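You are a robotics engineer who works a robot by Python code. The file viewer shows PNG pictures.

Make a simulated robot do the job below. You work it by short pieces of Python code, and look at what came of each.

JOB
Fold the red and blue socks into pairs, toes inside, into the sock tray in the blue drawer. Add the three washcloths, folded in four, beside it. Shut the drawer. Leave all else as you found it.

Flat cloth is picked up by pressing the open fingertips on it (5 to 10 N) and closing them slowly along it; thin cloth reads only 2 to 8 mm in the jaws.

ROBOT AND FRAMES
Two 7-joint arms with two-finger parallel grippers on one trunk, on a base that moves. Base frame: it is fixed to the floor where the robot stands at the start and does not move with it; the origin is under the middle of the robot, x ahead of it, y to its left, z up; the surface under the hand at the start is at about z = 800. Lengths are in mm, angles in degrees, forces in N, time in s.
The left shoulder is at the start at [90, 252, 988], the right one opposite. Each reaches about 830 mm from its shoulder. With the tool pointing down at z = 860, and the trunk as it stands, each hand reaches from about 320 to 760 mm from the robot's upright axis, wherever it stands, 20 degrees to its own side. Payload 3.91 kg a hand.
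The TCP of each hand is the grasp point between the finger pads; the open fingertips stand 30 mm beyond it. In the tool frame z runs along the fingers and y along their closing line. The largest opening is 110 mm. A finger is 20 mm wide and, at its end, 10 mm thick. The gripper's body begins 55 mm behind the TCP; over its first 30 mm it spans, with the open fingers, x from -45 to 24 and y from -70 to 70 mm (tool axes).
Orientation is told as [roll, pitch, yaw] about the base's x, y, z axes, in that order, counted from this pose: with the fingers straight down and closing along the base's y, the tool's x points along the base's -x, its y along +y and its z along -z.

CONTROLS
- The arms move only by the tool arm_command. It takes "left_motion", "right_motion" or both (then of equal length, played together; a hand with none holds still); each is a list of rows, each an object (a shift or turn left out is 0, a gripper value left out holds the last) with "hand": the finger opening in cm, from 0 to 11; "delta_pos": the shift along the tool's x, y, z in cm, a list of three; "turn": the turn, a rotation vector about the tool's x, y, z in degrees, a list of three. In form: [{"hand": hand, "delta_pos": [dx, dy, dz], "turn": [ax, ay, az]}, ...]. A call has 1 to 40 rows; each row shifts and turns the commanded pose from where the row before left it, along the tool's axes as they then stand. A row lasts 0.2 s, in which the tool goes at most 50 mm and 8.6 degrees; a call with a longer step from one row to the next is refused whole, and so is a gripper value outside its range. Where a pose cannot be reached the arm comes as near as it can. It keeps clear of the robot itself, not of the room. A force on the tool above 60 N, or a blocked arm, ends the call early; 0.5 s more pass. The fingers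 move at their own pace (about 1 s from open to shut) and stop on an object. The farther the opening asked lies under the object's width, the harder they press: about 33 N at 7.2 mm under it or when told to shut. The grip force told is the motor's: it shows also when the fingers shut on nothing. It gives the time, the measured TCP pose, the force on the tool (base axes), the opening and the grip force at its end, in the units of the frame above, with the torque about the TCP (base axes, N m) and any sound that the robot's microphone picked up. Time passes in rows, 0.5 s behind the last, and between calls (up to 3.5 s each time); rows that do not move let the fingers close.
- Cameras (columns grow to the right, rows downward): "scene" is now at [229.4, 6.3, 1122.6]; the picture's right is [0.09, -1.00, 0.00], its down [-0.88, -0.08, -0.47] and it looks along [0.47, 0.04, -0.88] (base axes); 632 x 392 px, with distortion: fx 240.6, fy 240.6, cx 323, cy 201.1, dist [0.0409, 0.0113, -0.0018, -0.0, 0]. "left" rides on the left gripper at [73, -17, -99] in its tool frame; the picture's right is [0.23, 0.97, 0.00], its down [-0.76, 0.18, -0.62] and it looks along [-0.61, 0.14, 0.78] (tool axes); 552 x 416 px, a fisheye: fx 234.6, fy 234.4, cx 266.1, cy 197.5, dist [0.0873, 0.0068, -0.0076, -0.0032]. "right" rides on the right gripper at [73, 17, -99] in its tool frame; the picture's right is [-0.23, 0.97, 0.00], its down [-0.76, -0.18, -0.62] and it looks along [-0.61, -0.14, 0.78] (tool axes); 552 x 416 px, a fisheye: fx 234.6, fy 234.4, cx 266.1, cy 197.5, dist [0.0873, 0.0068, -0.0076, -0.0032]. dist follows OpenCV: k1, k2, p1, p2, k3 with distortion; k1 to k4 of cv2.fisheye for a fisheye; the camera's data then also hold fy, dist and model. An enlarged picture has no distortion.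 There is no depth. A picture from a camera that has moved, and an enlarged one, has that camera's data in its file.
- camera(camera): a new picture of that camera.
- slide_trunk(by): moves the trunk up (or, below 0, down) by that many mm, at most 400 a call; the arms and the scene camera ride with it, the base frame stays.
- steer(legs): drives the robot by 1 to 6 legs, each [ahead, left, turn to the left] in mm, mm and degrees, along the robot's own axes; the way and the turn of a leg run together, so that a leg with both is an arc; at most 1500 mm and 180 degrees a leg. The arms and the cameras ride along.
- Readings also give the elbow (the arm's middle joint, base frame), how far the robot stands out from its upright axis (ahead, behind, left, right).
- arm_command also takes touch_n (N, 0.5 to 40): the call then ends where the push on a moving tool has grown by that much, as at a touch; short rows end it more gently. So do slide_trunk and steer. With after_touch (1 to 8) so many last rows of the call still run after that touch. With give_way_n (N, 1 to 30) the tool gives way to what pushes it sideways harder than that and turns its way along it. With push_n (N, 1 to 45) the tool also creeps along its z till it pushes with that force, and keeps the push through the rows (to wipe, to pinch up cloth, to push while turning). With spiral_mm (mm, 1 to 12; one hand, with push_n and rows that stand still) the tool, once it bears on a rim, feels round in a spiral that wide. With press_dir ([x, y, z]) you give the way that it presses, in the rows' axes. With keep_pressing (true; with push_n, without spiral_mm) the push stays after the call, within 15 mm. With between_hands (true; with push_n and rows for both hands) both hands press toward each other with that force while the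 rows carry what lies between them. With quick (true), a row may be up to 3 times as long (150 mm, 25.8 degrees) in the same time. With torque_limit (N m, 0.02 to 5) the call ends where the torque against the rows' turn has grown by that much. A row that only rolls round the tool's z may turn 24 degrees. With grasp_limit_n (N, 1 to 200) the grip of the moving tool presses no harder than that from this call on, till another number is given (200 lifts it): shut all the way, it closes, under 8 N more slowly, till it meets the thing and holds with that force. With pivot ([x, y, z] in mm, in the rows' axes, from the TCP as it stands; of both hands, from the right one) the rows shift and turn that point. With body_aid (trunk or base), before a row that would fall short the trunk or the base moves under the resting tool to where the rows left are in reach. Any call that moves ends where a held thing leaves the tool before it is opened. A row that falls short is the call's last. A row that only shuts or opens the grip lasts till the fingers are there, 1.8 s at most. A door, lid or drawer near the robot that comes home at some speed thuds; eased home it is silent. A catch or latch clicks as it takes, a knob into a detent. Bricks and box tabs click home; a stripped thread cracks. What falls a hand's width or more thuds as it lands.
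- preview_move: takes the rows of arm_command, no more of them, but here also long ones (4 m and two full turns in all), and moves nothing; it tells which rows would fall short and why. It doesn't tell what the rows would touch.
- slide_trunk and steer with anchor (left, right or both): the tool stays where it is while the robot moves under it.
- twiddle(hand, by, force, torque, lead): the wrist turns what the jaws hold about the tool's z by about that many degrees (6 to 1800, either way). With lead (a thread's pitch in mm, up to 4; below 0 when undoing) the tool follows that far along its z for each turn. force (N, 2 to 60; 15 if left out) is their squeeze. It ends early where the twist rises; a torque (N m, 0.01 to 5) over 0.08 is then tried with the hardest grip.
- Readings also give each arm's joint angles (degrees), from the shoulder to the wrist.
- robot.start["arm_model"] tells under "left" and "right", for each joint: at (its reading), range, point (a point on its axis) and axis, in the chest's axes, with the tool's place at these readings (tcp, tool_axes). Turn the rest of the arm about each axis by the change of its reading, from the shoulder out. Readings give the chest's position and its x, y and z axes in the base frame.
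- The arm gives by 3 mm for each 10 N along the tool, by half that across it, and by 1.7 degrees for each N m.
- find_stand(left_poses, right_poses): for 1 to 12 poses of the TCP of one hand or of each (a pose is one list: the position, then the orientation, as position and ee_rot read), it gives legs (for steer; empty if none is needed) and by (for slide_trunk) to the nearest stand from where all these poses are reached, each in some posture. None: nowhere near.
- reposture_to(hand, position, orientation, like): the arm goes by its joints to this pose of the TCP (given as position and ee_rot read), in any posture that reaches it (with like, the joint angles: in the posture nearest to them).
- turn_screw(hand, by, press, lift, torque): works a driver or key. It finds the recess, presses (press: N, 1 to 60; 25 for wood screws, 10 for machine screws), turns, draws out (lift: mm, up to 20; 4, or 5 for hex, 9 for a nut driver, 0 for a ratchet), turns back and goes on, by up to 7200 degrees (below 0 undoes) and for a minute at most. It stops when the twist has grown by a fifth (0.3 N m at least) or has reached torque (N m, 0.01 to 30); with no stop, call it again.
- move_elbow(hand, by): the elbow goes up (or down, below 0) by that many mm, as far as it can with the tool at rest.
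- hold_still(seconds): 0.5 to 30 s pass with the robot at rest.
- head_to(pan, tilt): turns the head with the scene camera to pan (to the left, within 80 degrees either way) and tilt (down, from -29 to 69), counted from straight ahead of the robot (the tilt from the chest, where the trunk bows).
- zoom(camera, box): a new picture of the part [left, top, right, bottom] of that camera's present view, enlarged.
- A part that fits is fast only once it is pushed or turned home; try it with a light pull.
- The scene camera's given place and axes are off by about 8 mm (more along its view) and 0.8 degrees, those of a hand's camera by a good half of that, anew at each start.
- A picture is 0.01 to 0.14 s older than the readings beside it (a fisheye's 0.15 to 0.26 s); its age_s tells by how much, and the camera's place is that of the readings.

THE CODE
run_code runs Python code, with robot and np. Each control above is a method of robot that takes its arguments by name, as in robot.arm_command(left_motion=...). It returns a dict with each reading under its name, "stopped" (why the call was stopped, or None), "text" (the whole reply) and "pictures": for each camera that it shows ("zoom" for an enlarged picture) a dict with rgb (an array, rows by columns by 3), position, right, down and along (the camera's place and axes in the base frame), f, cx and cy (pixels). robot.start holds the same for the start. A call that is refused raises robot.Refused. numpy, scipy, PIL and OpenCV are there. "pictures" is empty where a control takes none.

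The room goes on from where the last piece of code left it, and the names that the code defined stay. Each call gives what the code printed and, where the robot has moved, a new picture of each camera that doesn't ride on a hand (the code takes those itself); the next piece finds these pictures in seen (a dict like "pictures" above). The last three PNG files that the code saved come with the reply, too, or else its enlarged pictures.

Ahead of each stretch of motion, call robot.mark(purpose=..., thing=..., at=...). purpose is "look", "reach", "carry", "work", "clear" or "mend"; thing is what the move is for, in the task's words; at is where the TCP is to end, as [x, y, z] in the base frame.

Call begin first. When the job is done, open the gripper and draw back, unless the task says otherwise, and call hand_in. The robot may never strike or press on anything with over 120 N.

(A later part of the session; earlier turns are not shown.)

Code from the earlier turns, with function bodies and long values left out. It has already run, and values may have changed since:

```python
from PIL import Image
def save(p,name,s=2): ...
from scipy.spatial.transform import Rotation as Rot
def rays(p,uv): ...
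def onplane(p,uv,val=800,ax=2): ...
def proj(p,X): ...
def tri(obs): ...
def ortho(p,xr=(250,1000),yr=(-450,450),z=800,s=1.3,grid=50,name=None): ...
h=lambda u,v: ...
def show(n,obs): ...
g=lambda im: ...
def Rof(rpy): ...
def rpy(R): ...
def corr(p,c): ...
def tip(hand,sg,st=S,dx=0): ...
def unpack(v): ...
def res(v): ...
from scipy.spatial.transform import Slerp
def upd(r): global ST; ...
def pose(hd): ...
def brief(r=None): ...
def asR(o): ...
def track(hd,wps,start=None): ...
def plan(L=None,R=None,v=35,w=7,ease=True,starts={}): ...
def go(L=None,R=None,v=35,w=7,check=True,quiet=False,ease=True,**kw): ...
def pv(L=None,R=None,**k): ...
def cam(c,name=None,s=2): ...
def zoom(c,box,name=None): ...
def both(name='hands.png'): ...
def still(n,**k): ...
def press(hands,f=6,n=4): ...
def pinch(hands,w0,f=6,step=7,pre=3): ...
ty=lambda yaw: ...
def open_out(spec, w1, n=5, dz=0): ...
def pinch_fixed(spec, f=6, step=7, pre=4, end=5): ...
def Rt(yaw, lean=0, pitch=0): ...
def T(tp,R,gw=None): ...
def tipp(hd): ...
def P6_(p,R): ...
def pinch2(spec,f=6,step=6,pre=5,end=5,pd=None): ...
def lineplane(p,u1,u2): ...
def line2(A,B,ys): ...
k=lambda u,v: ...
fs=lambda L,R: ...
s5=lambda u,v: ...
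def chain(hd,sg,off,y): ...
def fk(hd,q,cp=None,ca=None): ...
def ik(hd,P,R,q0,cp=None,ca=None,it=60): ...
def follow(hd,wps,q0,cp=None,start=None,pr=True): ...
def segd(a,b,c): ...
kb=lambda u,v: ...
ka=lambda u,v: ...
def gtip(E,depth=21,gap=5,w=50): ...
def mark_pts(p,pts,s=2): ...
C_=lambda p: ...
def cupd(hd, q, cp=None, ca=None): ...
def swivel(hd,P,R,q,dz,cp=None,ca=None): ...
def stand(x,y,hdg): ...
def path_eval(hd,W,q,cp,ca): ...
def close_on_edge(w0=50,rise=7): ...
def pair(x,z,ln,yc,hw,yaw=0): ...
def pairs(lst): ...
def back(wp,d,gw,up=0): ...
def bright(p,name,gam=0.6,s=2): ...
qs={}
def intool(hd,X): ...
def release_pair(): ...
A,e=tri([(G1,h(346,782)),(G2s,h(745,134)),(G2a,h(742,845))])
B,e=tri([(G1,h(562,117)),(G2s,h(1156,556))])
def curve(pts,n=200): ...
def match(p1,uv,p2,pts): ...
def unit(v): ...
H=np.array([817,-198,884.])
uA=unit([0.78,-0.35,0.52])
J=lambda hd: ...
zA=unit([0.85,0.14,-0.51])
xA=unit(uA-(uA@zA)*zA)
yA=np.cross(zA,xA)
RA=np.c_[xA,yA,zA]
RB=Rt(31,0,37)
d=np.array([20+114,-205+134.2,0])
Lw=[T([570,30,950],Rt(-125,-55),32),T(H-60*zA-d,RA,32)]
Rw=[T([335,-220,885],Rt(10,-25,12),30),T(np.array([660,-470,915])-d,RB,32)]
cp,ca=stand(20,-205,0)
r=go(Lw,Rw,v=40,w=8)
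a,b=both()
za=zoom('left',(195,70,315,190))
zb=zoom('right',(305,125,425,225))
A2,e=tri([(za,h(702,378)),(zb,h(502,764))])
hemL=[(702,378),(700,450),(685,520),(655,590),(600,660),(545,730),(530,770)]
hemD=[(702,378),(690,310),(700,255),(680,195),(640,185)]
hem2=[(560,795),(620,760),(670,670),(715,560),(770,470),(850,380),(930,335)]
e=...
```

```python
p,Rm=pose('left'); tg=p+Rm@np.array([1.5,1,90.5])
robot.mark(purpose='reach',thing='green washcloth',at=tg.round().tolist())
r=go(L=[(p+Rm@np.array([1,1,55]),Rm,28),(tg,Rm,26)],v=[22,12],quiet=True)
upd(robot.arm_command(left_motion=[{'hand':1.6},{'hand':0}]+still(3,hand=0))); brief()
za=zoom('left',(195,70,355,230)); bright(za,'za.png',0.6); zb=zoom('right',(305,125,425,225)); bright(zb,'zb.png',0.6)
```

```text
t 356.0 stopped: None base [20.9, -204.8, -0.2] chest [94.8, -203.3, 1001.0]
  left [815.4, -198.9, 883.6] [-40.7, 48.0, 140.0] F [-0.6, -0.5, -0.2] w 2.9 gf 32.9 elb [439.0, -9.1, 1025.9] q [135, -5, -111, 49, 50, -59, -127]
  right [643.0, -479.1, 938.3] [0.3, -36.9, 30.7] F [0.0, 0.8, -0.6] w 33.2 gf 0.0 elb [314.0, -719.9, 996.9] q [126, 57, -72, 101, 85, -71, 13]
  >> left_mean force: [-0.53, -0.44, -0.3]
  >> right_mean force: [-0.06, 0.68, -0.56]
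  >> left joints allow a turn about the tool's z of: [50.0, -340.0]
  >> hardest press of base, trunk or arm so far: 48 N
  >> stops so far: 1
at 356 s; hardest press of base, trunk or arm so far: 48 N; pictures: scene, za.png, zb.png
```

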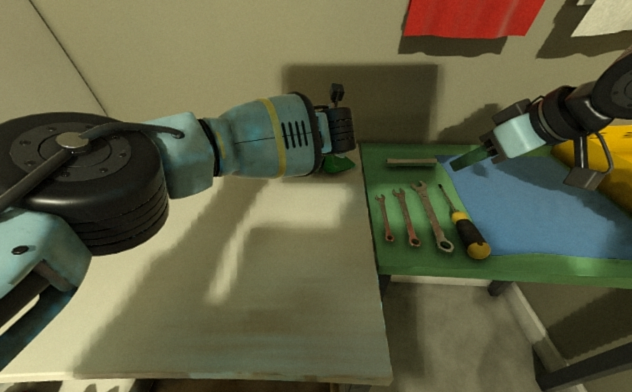

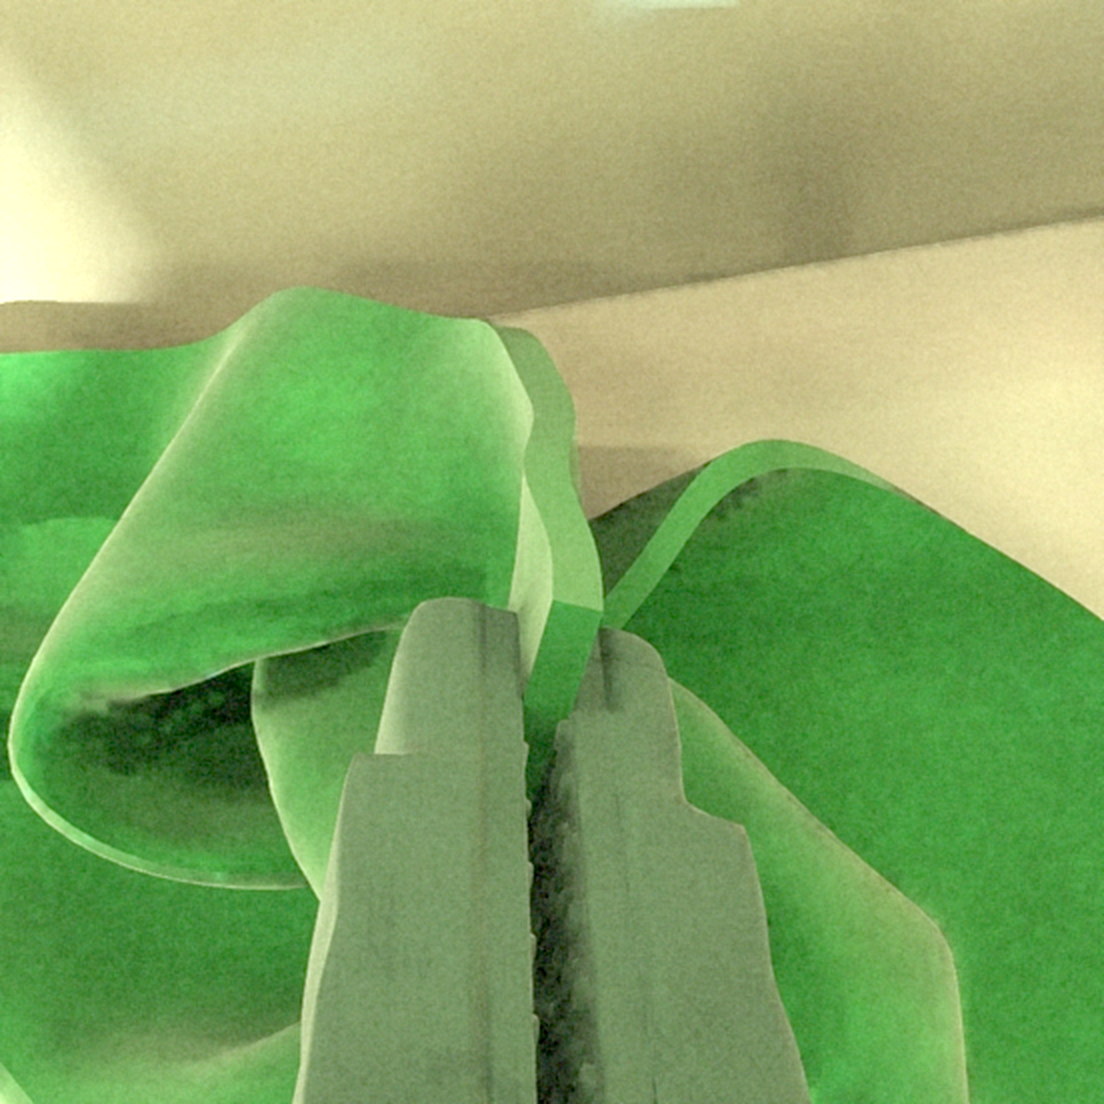

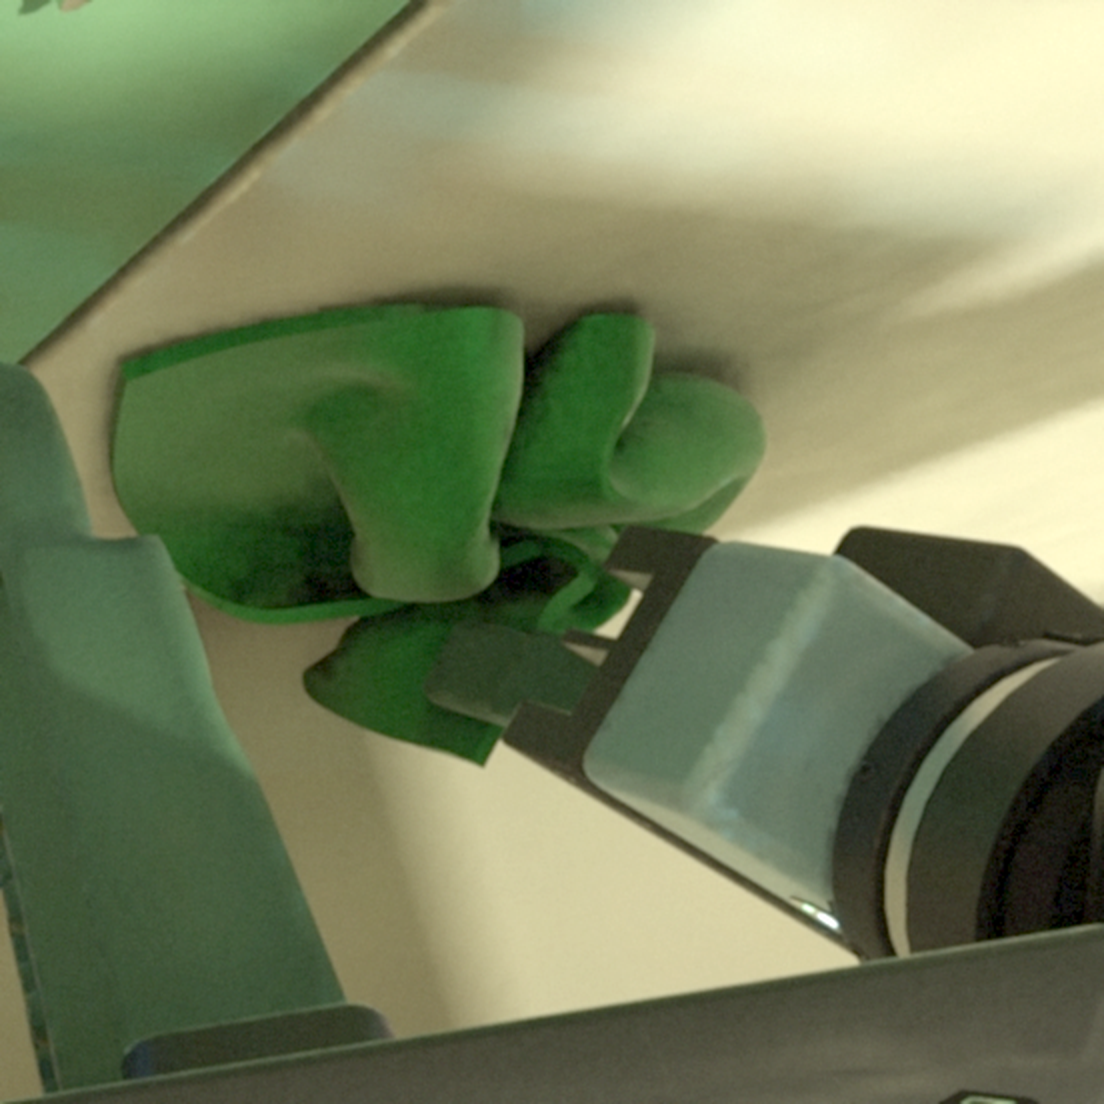

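```python
robot.mark(purpose='work',thing='green washcloth',at=[790,-108,927])
Rmid=Slerp([0,1],Rot.from_matrix([RA,Rt(-95,-55)]))(0.5).as_matrix()
Lw=[T([825,-165,900],Rmid,None),T([815,-110,908],Rt(-95,-55),None)]
Rw=[T([710,-425,895],RB,32),T([790,-325,860],RB,32)]
r=go(Lw,Rw,v=22,w=7)
a,b=both(); z=zoom('scene',(250,90,390,190)); bright(z,'z.png',0.6)
```

```text
t 360.1 stopped: None base [20.9, -204.8, -0.2] chest [94.8, -203.3, 1001.5]
  left [790.9, -108.4, 925.7] [54.8, 0.0, -95.0] F [-0.5, -0.4, -0.6] w 2.9 gf 33.5 elb [434.1, 135.8, 1000.1] q [128, 20, -84, 75, 45, -62, -32]
  right [775.0, -333.9, 884.1] [0.3, -36.8, 30.7] F [-0.2, 0.6, -0.6] w 33.2 gf 0.1 elb [426.0, -564.1, 984.9] q [124, 24, -77, 65, 77, -64, 10]
  >> left joints allow a turn about the tool's z of: [160.0, -260.0]
  >> right joints allow a turn about the tool's z of: [200.0, -180.0]
  >> hardest press of base, trunk or arm so far: 48 N
  >> stops so far: 1
at 360 s; hardest press of base, trunk or arm so far: 48 N; pictures: scene, hands.png, z.png
```

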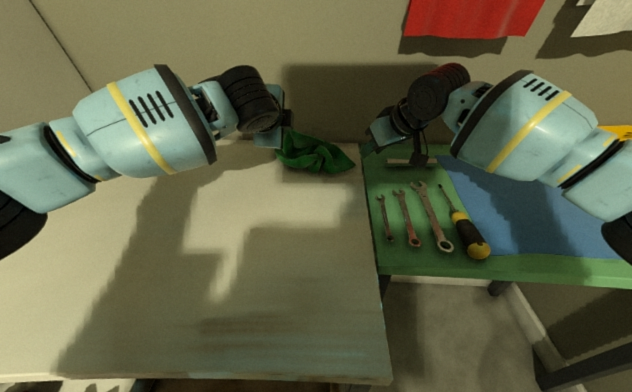

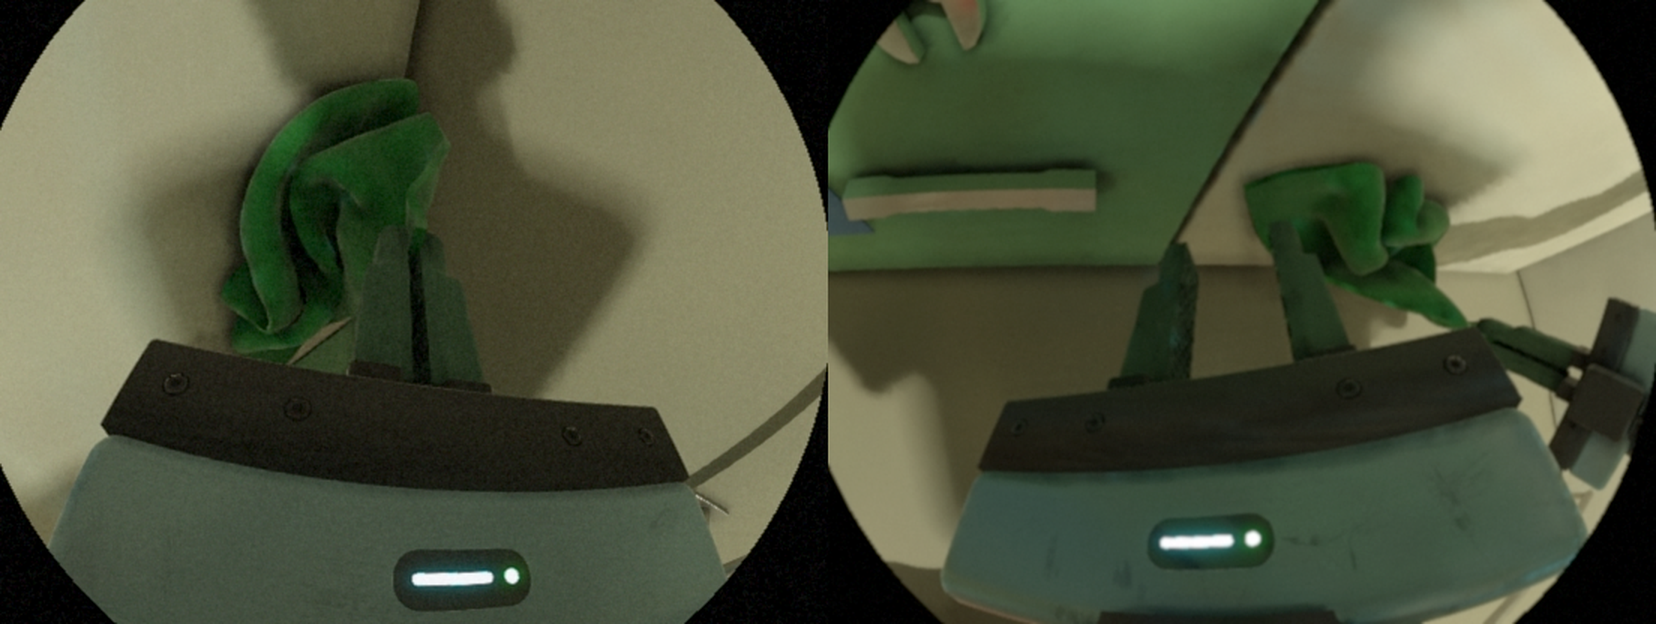

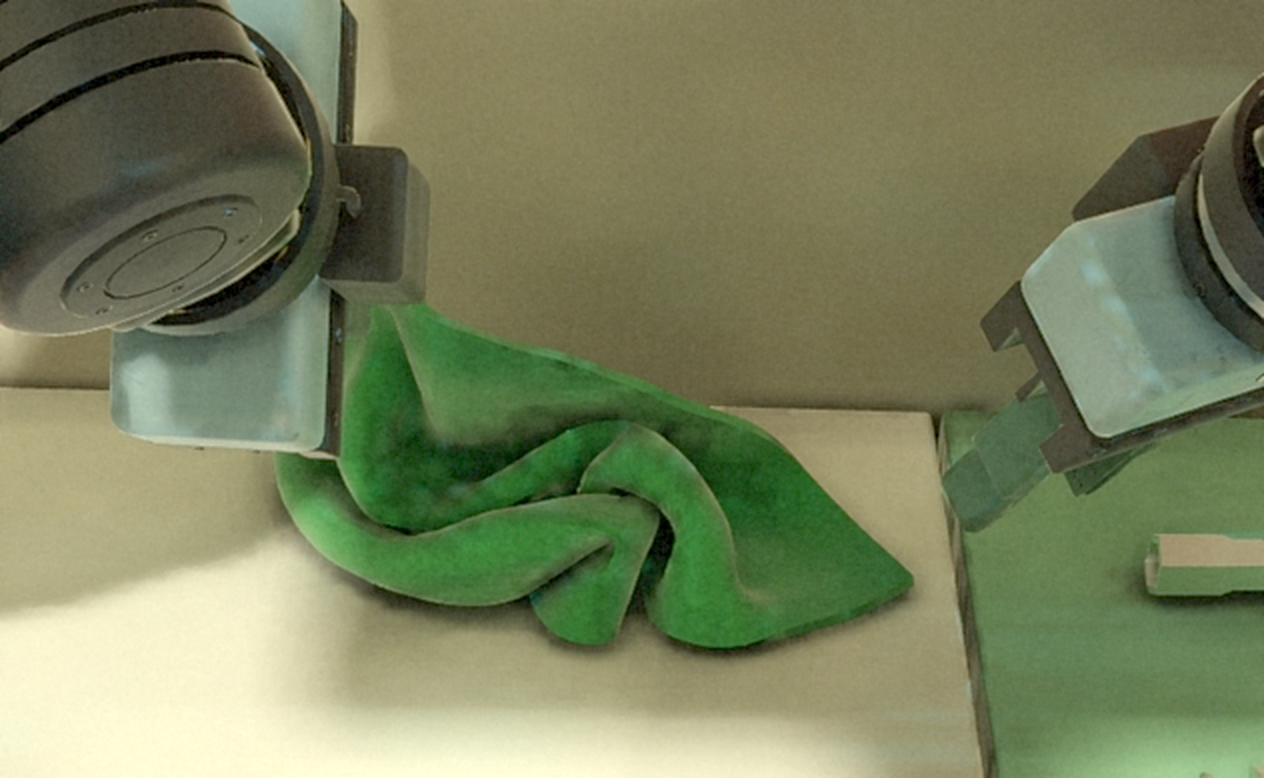

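```python
zb=zoom('right',(260,85,400,225)); bright(zb,'zb.png',0.6)
ortho(b,(760,920),(-340,-180),805,5,10,'o1.png'); ortho(z,(760,920),(-340,-180),805,5,10,'o2.png')
Image.fromarray(np.hstack([np.array(Image.open(f'o{i}.png')) for i in(1,2)])).save('o.png'); bright(zb,'zb.png',0.6)
```

```text
at 360 s; hardest press of base, trunk or arm so far: 48 N; pictures: o2.png, o.png, zb.png
```

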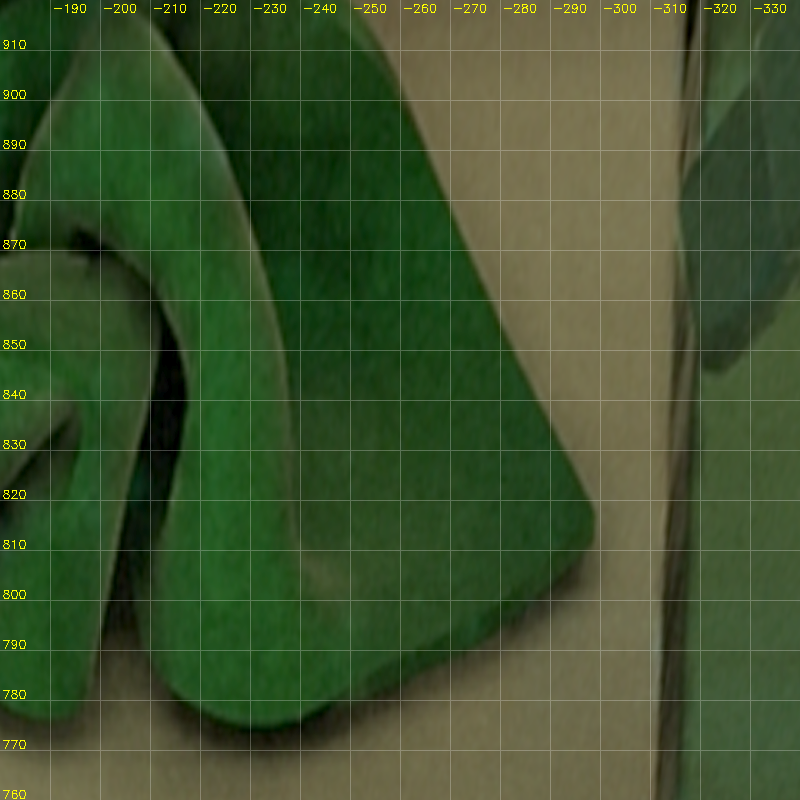

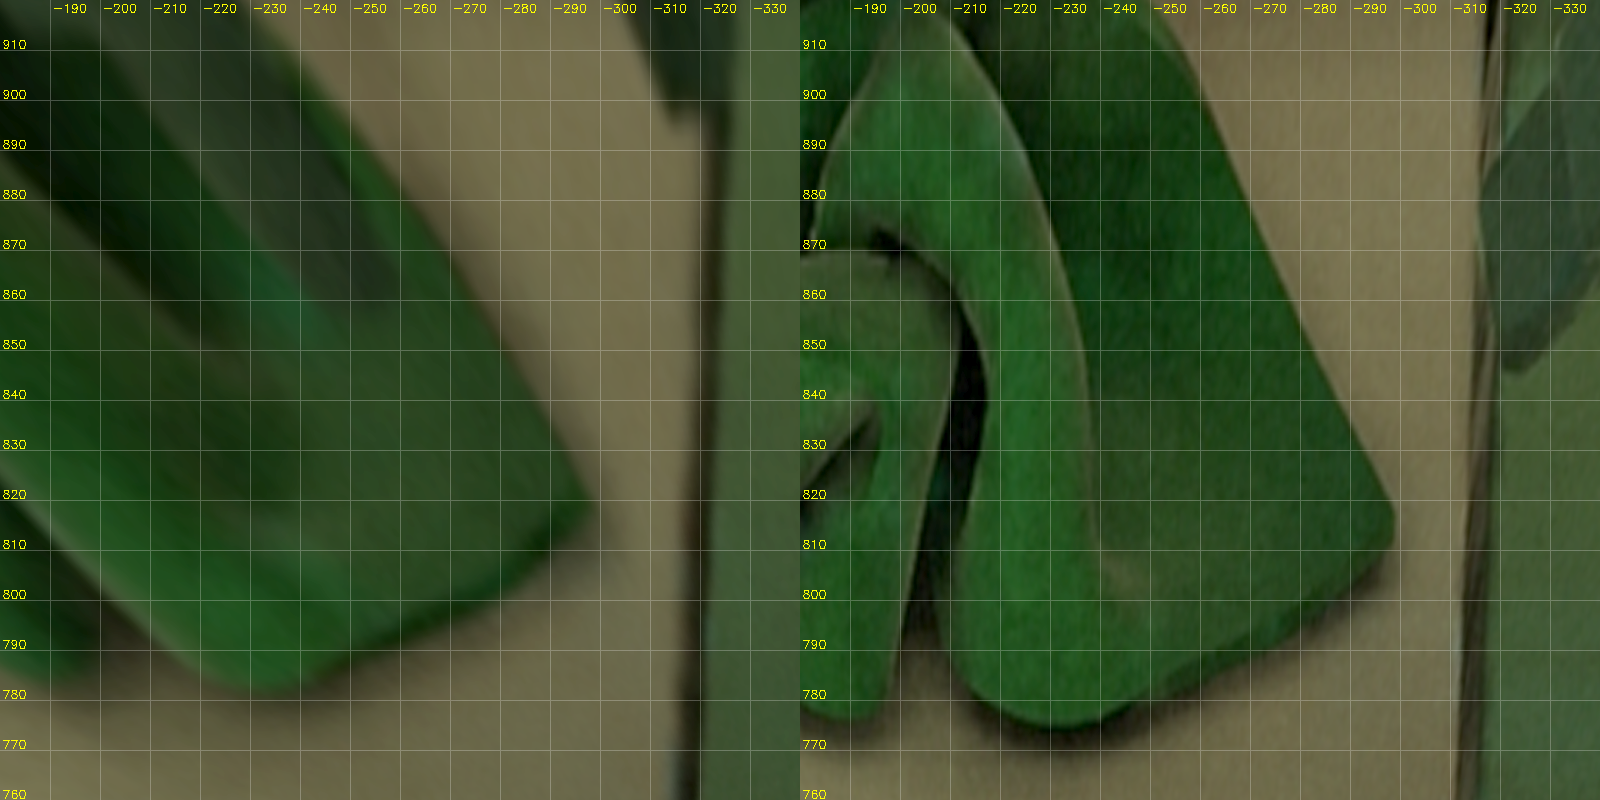

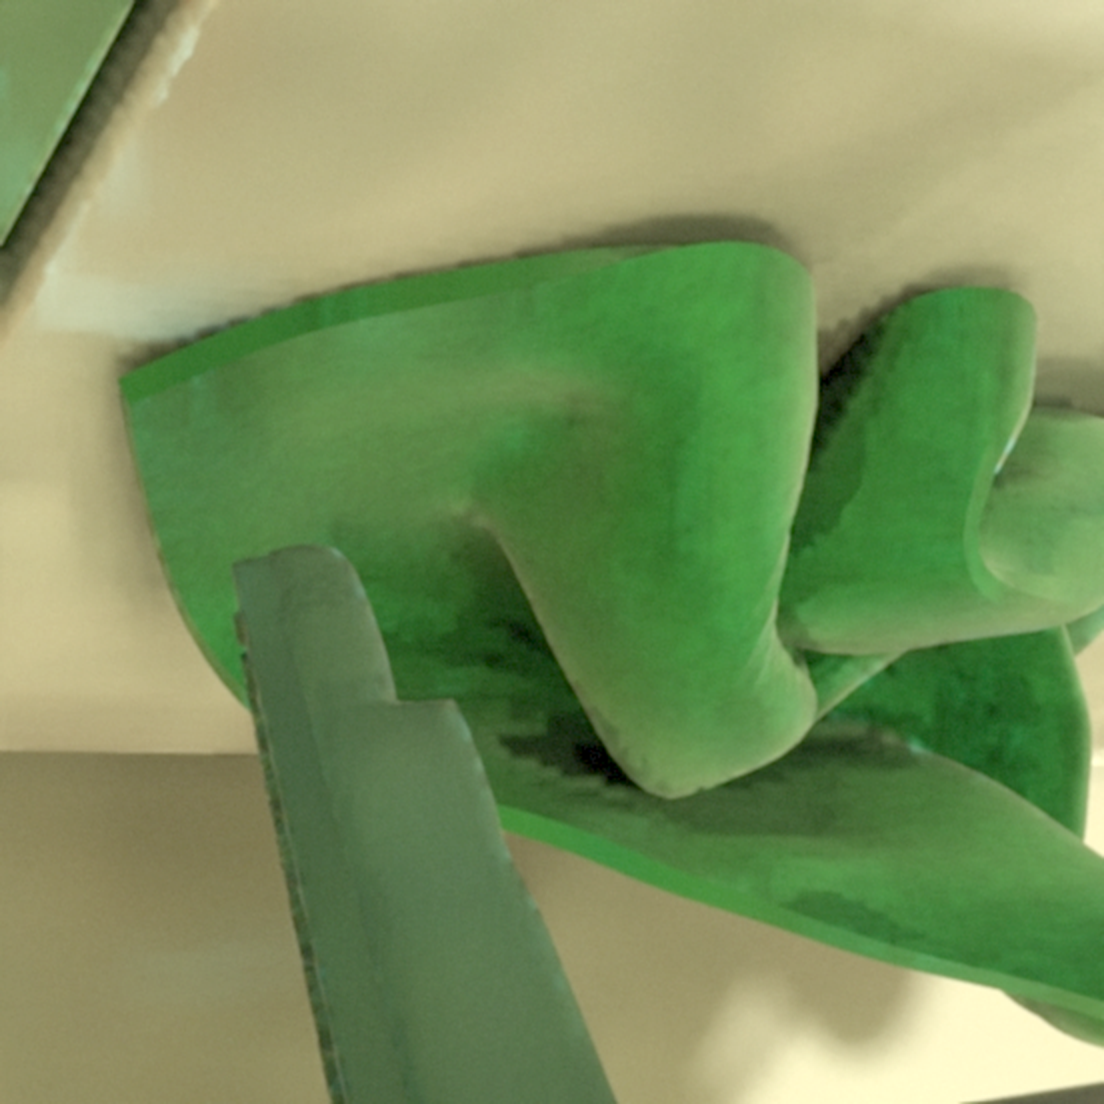

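```python
RB=Rt(29,0,37)
tB=np.array([826,-271,815.5])
robot.mark(purpose='reach',thing='green washcloth',at=T(tB,RB)[0].round().tolist())
r=go(R=[T(tB+[-5,-3,20],RB,28),T(tB,RB,28)],v=[20,10],quiet=True)
zb=zoom('right',(200,85,360,245)); bright(zb,'zb.png',0.6); brief()
```

```text
t 361.8 stopped: None base [20.9, -204.8, -0.2] chest [94.8, -203.3, 1001.5]
  left [790.5, -108.3, 925.6] [54.8, 0.1, -95.1] F [-0.5, -0.7, -0.4] w 2.9 gf 32.5 elb [434.1, 135.8, 1000.1] q [128, 20, -84, 75, 45, -63, -32]
  right [809.5, -279.7, 839.3] [-0.3, -37.2, 29.4] F [0.1, 0.5, -0.6] w 28.2 gf 0.1 elb [441.8, -488.0, 967.9] q [121, 10, -77, 47, 74, -58, 7]
  >> right joints allow a turn about the tool's z of: [170.0, -180.0]
  >> hardest press of base, trunk or arm so far: 48 N
  >> stops so far: 1
at 362 s; hardest press of base, trunk or arm so far: 48 N; pictures: scene, zb.png
```

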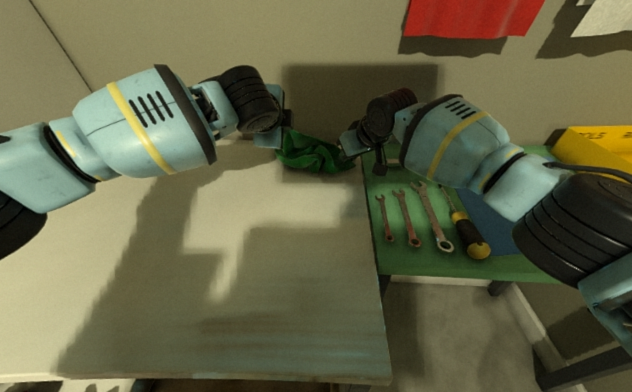

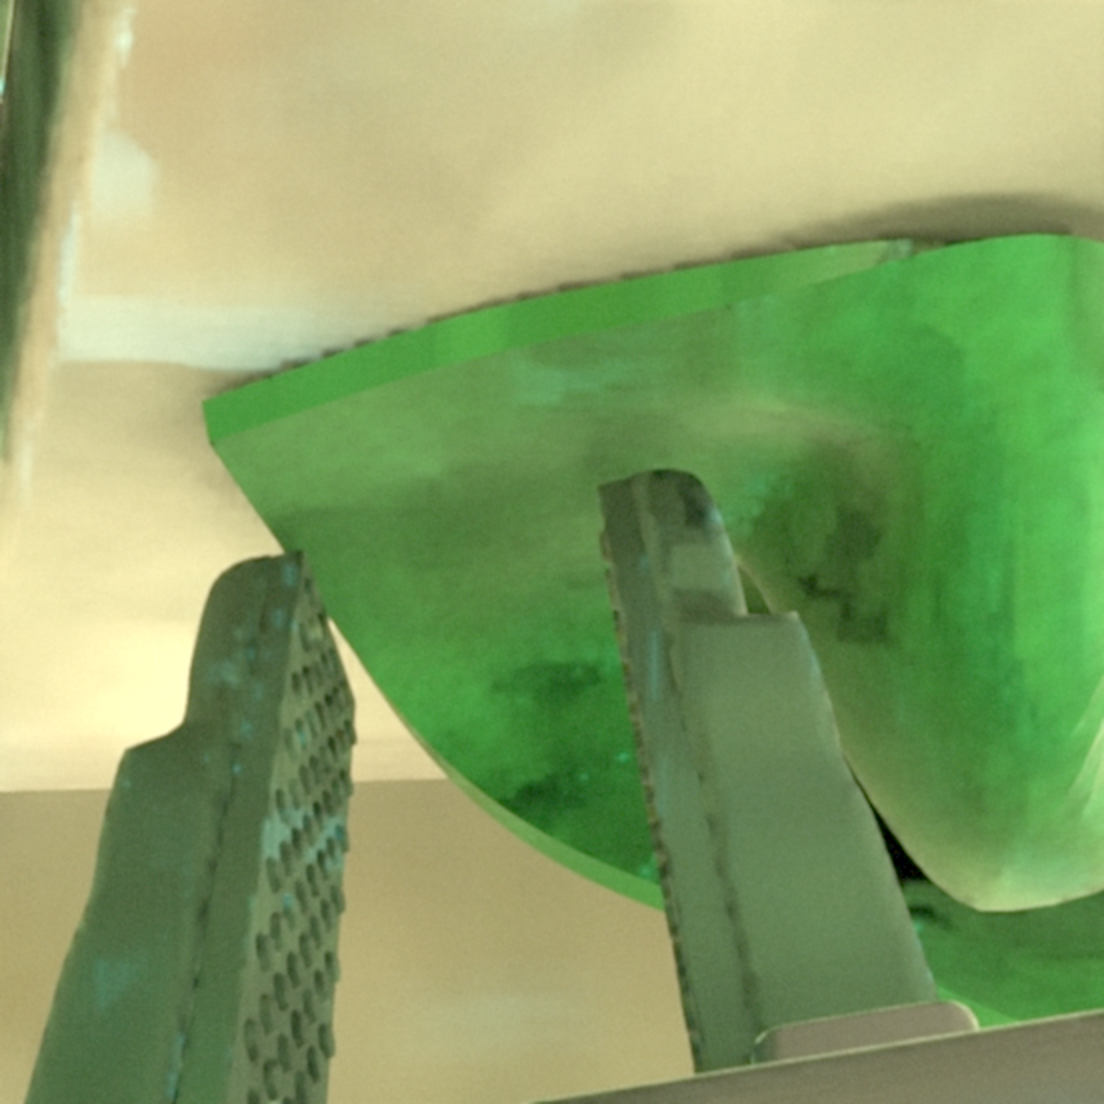

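```python
p,Rm=pose('right'); tp=p+30*Rm[:,2]
hem=onplane(zb,[h(215,445),h(275,535),h(330,615)],805); print(hem)
u=unit(hem[2]-hem[0]); n=np.array([-u[1],u[0],0]); print(u)
for s in(-1,1):
    c=tp+10*Rm[:,0]+s*14.1*Rm[:,1]; print(c,'s,t',(c-hem[0])@u,(c-hem[0])@n,(proj(zb,c)[0]*2).round())
```

```text
[[ 815.9 -298.5  805. ]
 [ 834.1 -289.1  805. ]
 [ 855.3 -277.9  805. ]]
[0.9 0.5 0. ]
[ 825.3 -287.1  809.4] s,t 13.577618255096642 5.717338075905642 [318. 536.]
[ 811.6 -262.5  809.3] s,t 12.8066645592236 33.90655229088695 [601. 475.]
at 362 s; hardest press of base, trunk or arm so far: 48 N; pictures: none, as the robot has not moved
```

```python
go(R=[(p+3*Rm[:,1]+np.array([0,0,-3]),Rm,28)],v=5,quiet=True)
r=pinch2({'right':-1},f=6,step=4,pre=4,pd=Rm.T@np.array([0,0,-1.])); brief()
zb=zoom('right',(200,85,360,245)); bright(zb,'zb.png',0.6)
```

```text
t 365.0 stopped: None base [20.9, -204.8, -0.2] chest [93.9, -203.1, 1001.6]
  left [789.6, -108.0, 926.4] [54.9, 0.1, -95.1] F [-0.5, -0.7, -0.3] w 2.9 gf 32.6 elb [434.1, 135.8, 1000.1] q [128, 20, -84, 75, 45, -63, -32]
  right [813.1, -286.1, 834.9] [-0.1, -37.8, 29.3] F [-0.7, 1.9, 6.2] w 4.4 gf 10.5 elb [441.0, -490.0, 964.1] q [121, 11, -76, 46, 74, -58, 6]
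  >> left_mean force: [-0.54, -0.6, -0.3]
  >> right_mean force: [-0.88, 1.85, 5.84]
  >> right joints allow a turn about the tool's z of: [170.0, -170.0]
  >> hardest press of base, trunk or arm so far: 48 N
  >> stops so far: 1
at 365 s; hardest press of base, trunk or arm so far: 48 N; pictures: scene, zb.png
```

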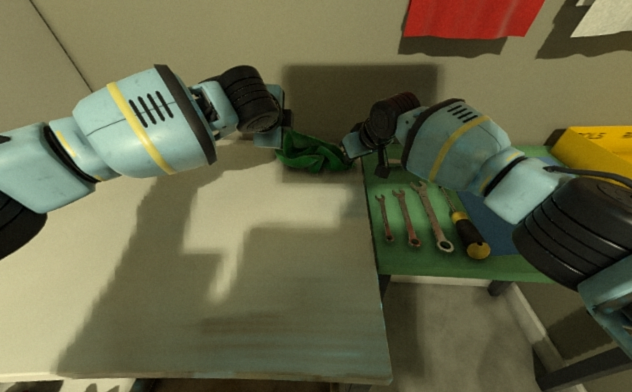

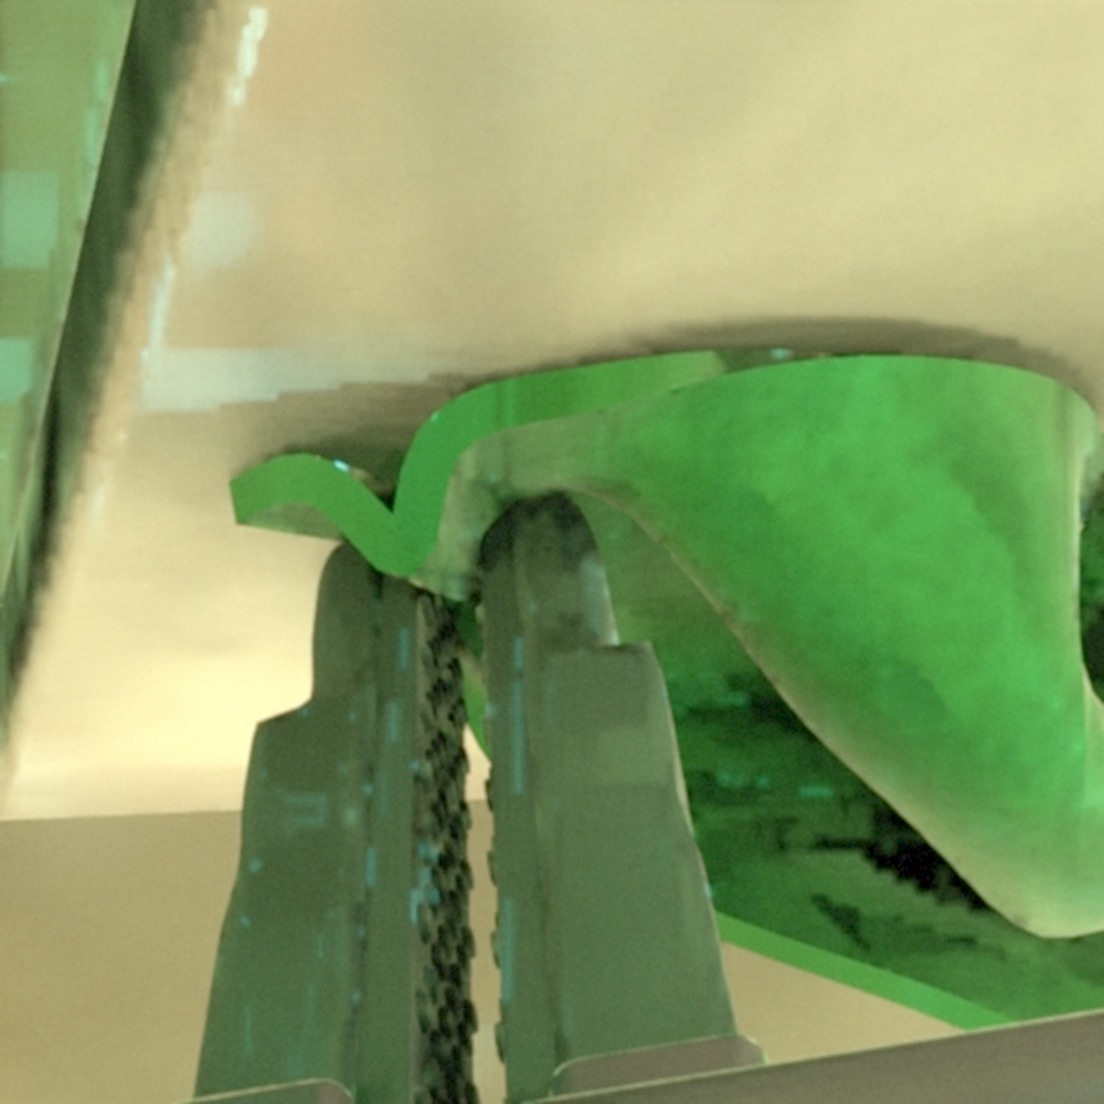

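```python
def Rin(yaw,lean,p): return Rt(yaw,lean)@Rot.from_euler('y',-p,degrees=True).as_matrix()
robot.mark(purpose='work',thing='green washcloth',at=[625,-280,1140])
RRp=Rin(90,50,22)
sl=Slerp([0,1],Rot.from_matrix([RB,RRp]))
Lw=[T([806,-100,945],Rt(-94,-55),None),T([735,-72,1055],Rt(-92,-52),None),T([650,-62,1120],Rt(-90,-50),None)]
Rw=[T([820,-272,875],sl(0.25).as_matrix(),None),T([740,-266,1025],sl(0.75).as_matrix(),None),T([650,-268,1120],RRp,None)]
pv(Lw,Rw)
r=go(Lw[:1],Rw[:1],v=14,w=5)
zb=zoom('right',(200,85,360,245)); bright(zb,'zb.png',0.6); z=zoom('scene',(230,60,400,190)); bright(z,'z.png',0.6)
```

```text
13 rows: every row is in reach
t 366.7 stopped: None base [20.9, -204.7, -0.2] chest [95.0, -203.0, 1000.1]
  left [782.5, -98.0, 961.6] [55.0, -0.1, -93.8] F [-0.6, -0.4, -0.6] w 2.9 gf 33.3 elb [430.0, 144.9, 1020.0] q [131, 22, -83, 77, 48, -66, -32]
  right [803.4, -281.5, 894.3] [-16.6, -37.3, 51.7] F [0.0, 0.5, -0.7] w 4.4 gf 10.1 elb [440.9, -506.1, 989.9] q [126, 14, -77, 55, 71, -61, -4]
  >> left joints allow a turn about the tool's z of: [160.0, -260.0]
  >> right joints allow a turn about the tool's z of: [180.0, -170.0]
  >> hardest press of base, trunk or arm so far: 48 N
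  >> stops so far: 1
at 367 s; hardest press of base, trunk or arm so far: 48 N; pictures: scene, zb.png, z.png
```

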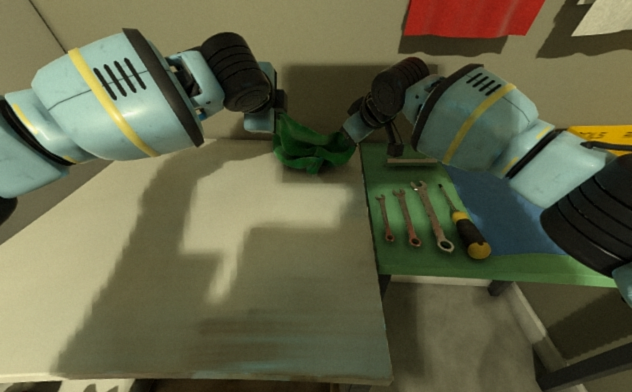

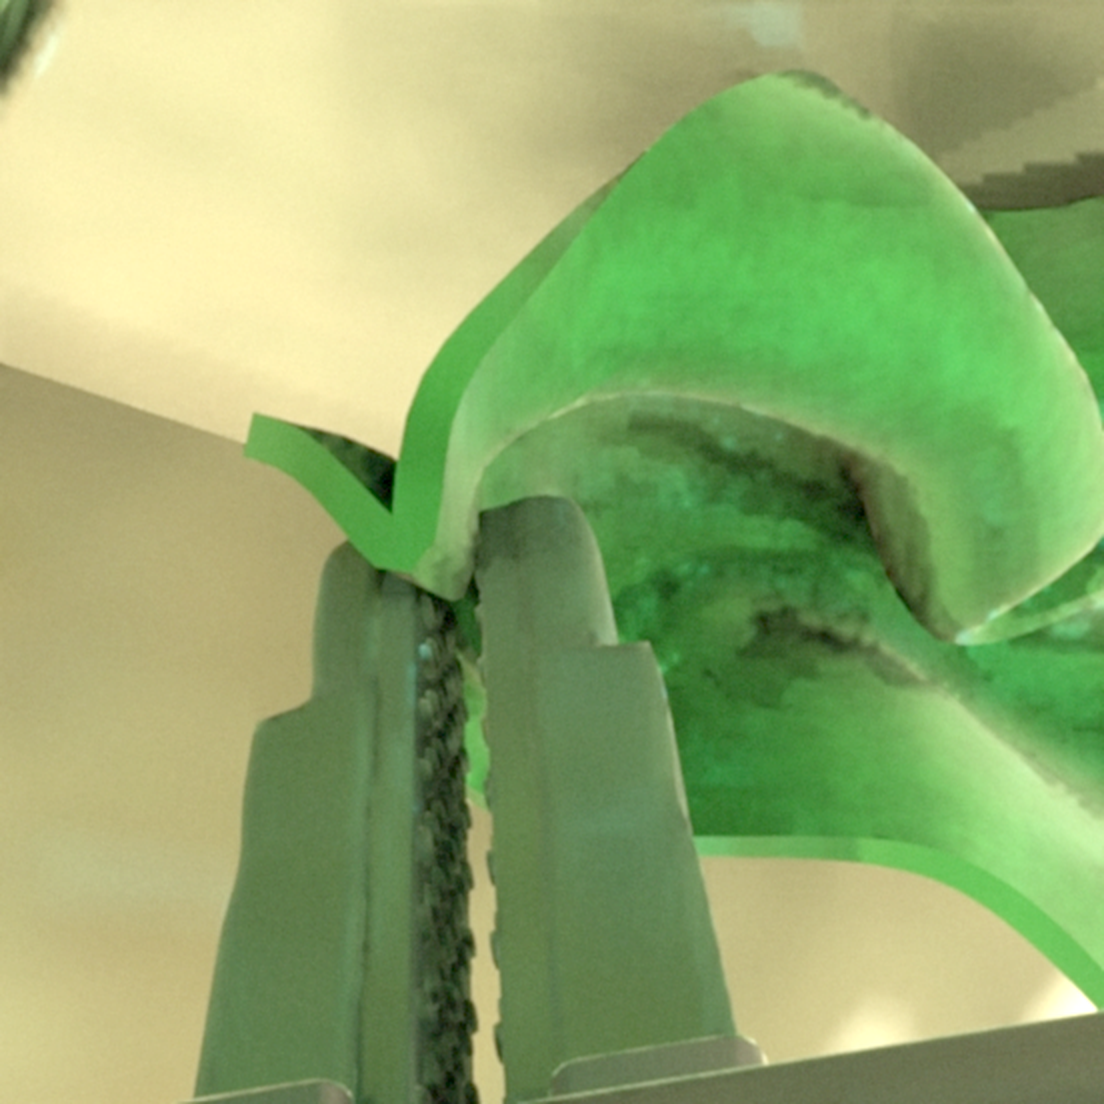

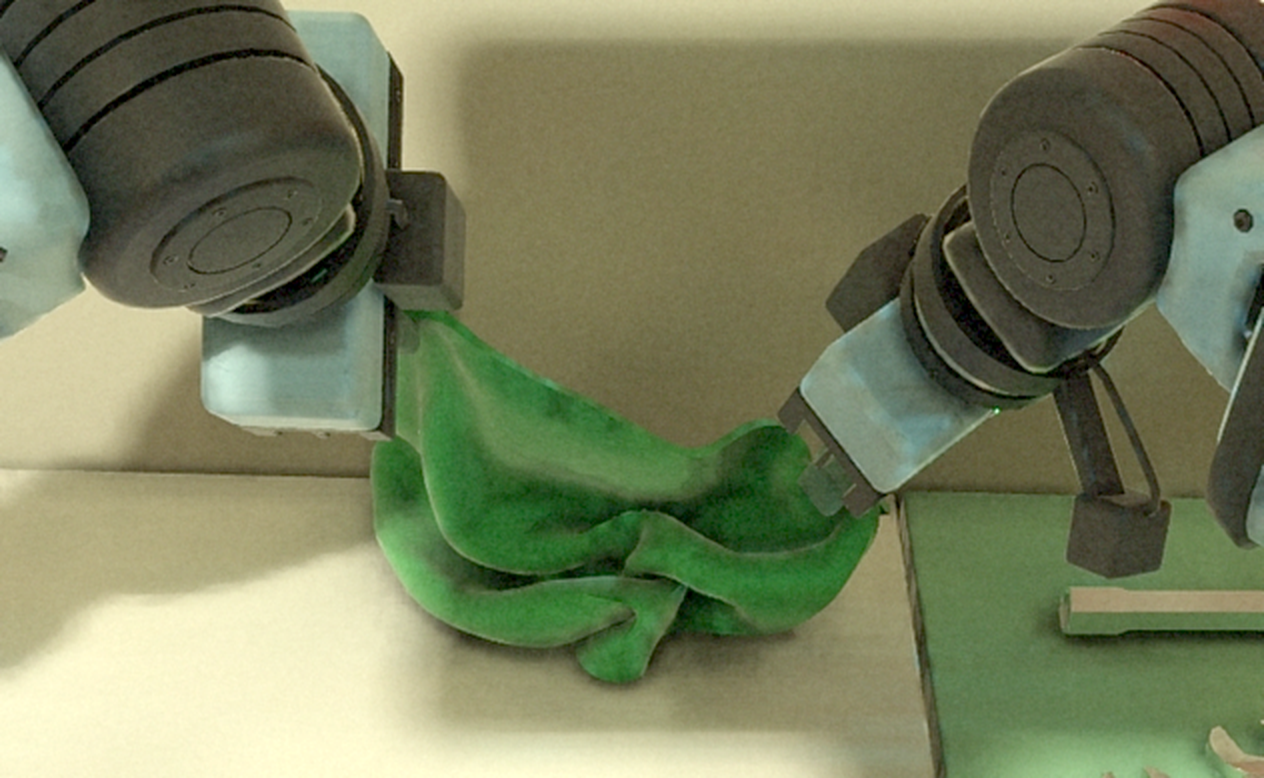

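```python
r=go(Lw[1:],Rw[1:],v=18,w=5)
a,b=both(); ps=cam('scene','s.png')
```

```text
t 371.2 stopped: None base [20.9, -204.7, -0.2] chest [94.8, -203.2, 1001.6]
  left [626.9, -61.8, 1139.2] [50.3, 0.2, -90.2] F [-0.6, -0.1, -0.5] w 2.9 gf 33.0 elb [383.9, 194.0, 1117.0] q [150, 31, -72, 97, 67, -95, -29]
  right [629.2, -278.3, 1137.3] [-52.1, -13.8, 107.0] F [-0.2, 0.7, -1.1] w 4.4 gf 9.7 elb [387.1, -600.9, 1107.9] q [148, 31, -72, 95, 77, -75, -31]
  >> left joints allow a turn about the tool's z of: [140.0, -210.0]
  >> right joints allow a turn about the tool's z of: [230.0, -140.0]
  >> hardest press of base, trunk or arm so far: 48 N
  >> stops so far: 1
at 372 s; hardest press of base, trunk or arm so far: 48 N; pictures: scene, hands.png, s.png
```

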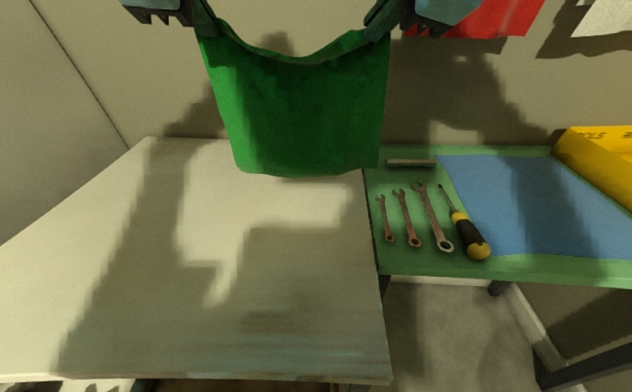

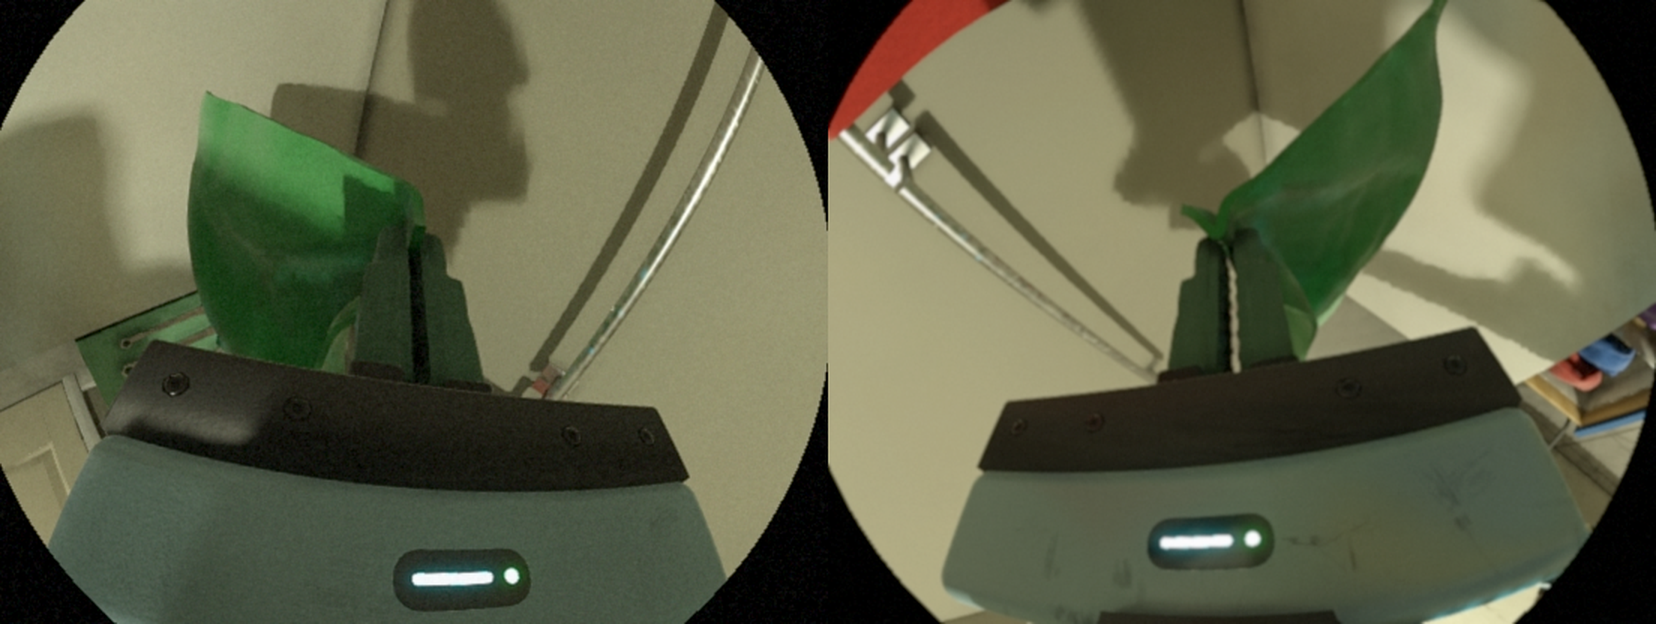

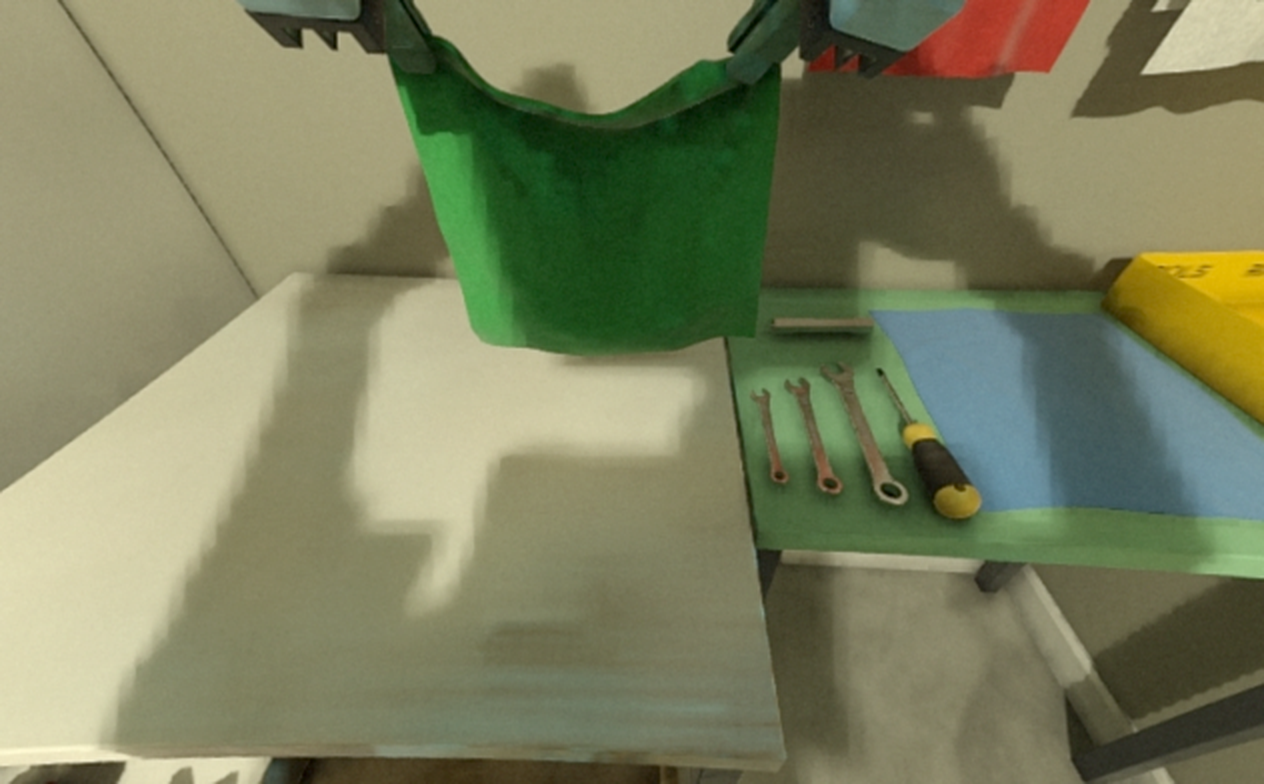

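```python
robot.mark(purpose='carry',thing='green washcloth',at=[457,10,1110])
upd(robot.steer(legs=[[-133,80,0]]))
def gpair(x,z,ln,yc,hw,yaw=0,p=15,dz=0):
    c,s=np.cos(np.radians(yaw)),np.sin(np.radians(yaw))
    return T([x-s*hw,yc+c*hw,z],Rt(-90+yaw,-ln)),T([x+s*hw,yc-c*hw,z+dz],Rin(90+yaw,ln,p))
L,R=gpair(480,1095,47,-105,113)
r=go([L],[R],v=12,w=5)
upd(robot.hold_still(seconds=0.5)) if False else None
```

```text
t 375.4 stopped: None base [-113.0, -119.8, -0.1] chest [-38.7, -123.1, 1001.5]
  left [457.4, 7.9, 1116.5] [47.1, -0.1, -90.2] F [-0.3, -1.8, -0.4] w 2.9 gf 32.7 elb [251.0, 277.9, 1111.1] q [148, 32, -71, 104, 71, -100, -23]
  right [458.3, -224.9, 1114.5] [-47.9, -10.0, 101.0] F [-0.4, 1.7, -0.9] w 4.4 gf 9.8 elb [240.1, -540.9, 1110.1] q [149, 34, -73, 104, 78, -83, -24]
  >> left joints allow a turn about the tool's z of: [150.0, -200.0]
  >> right joints allow a turn about the tool's z of: [200.0, -150.0]
  >> hardest press of base, trunk or arm so far: 48 N
  >> stops so far: 1
at 375 s; hardest press of base, trunk or arm so far: 48 N; pictures: scene
```

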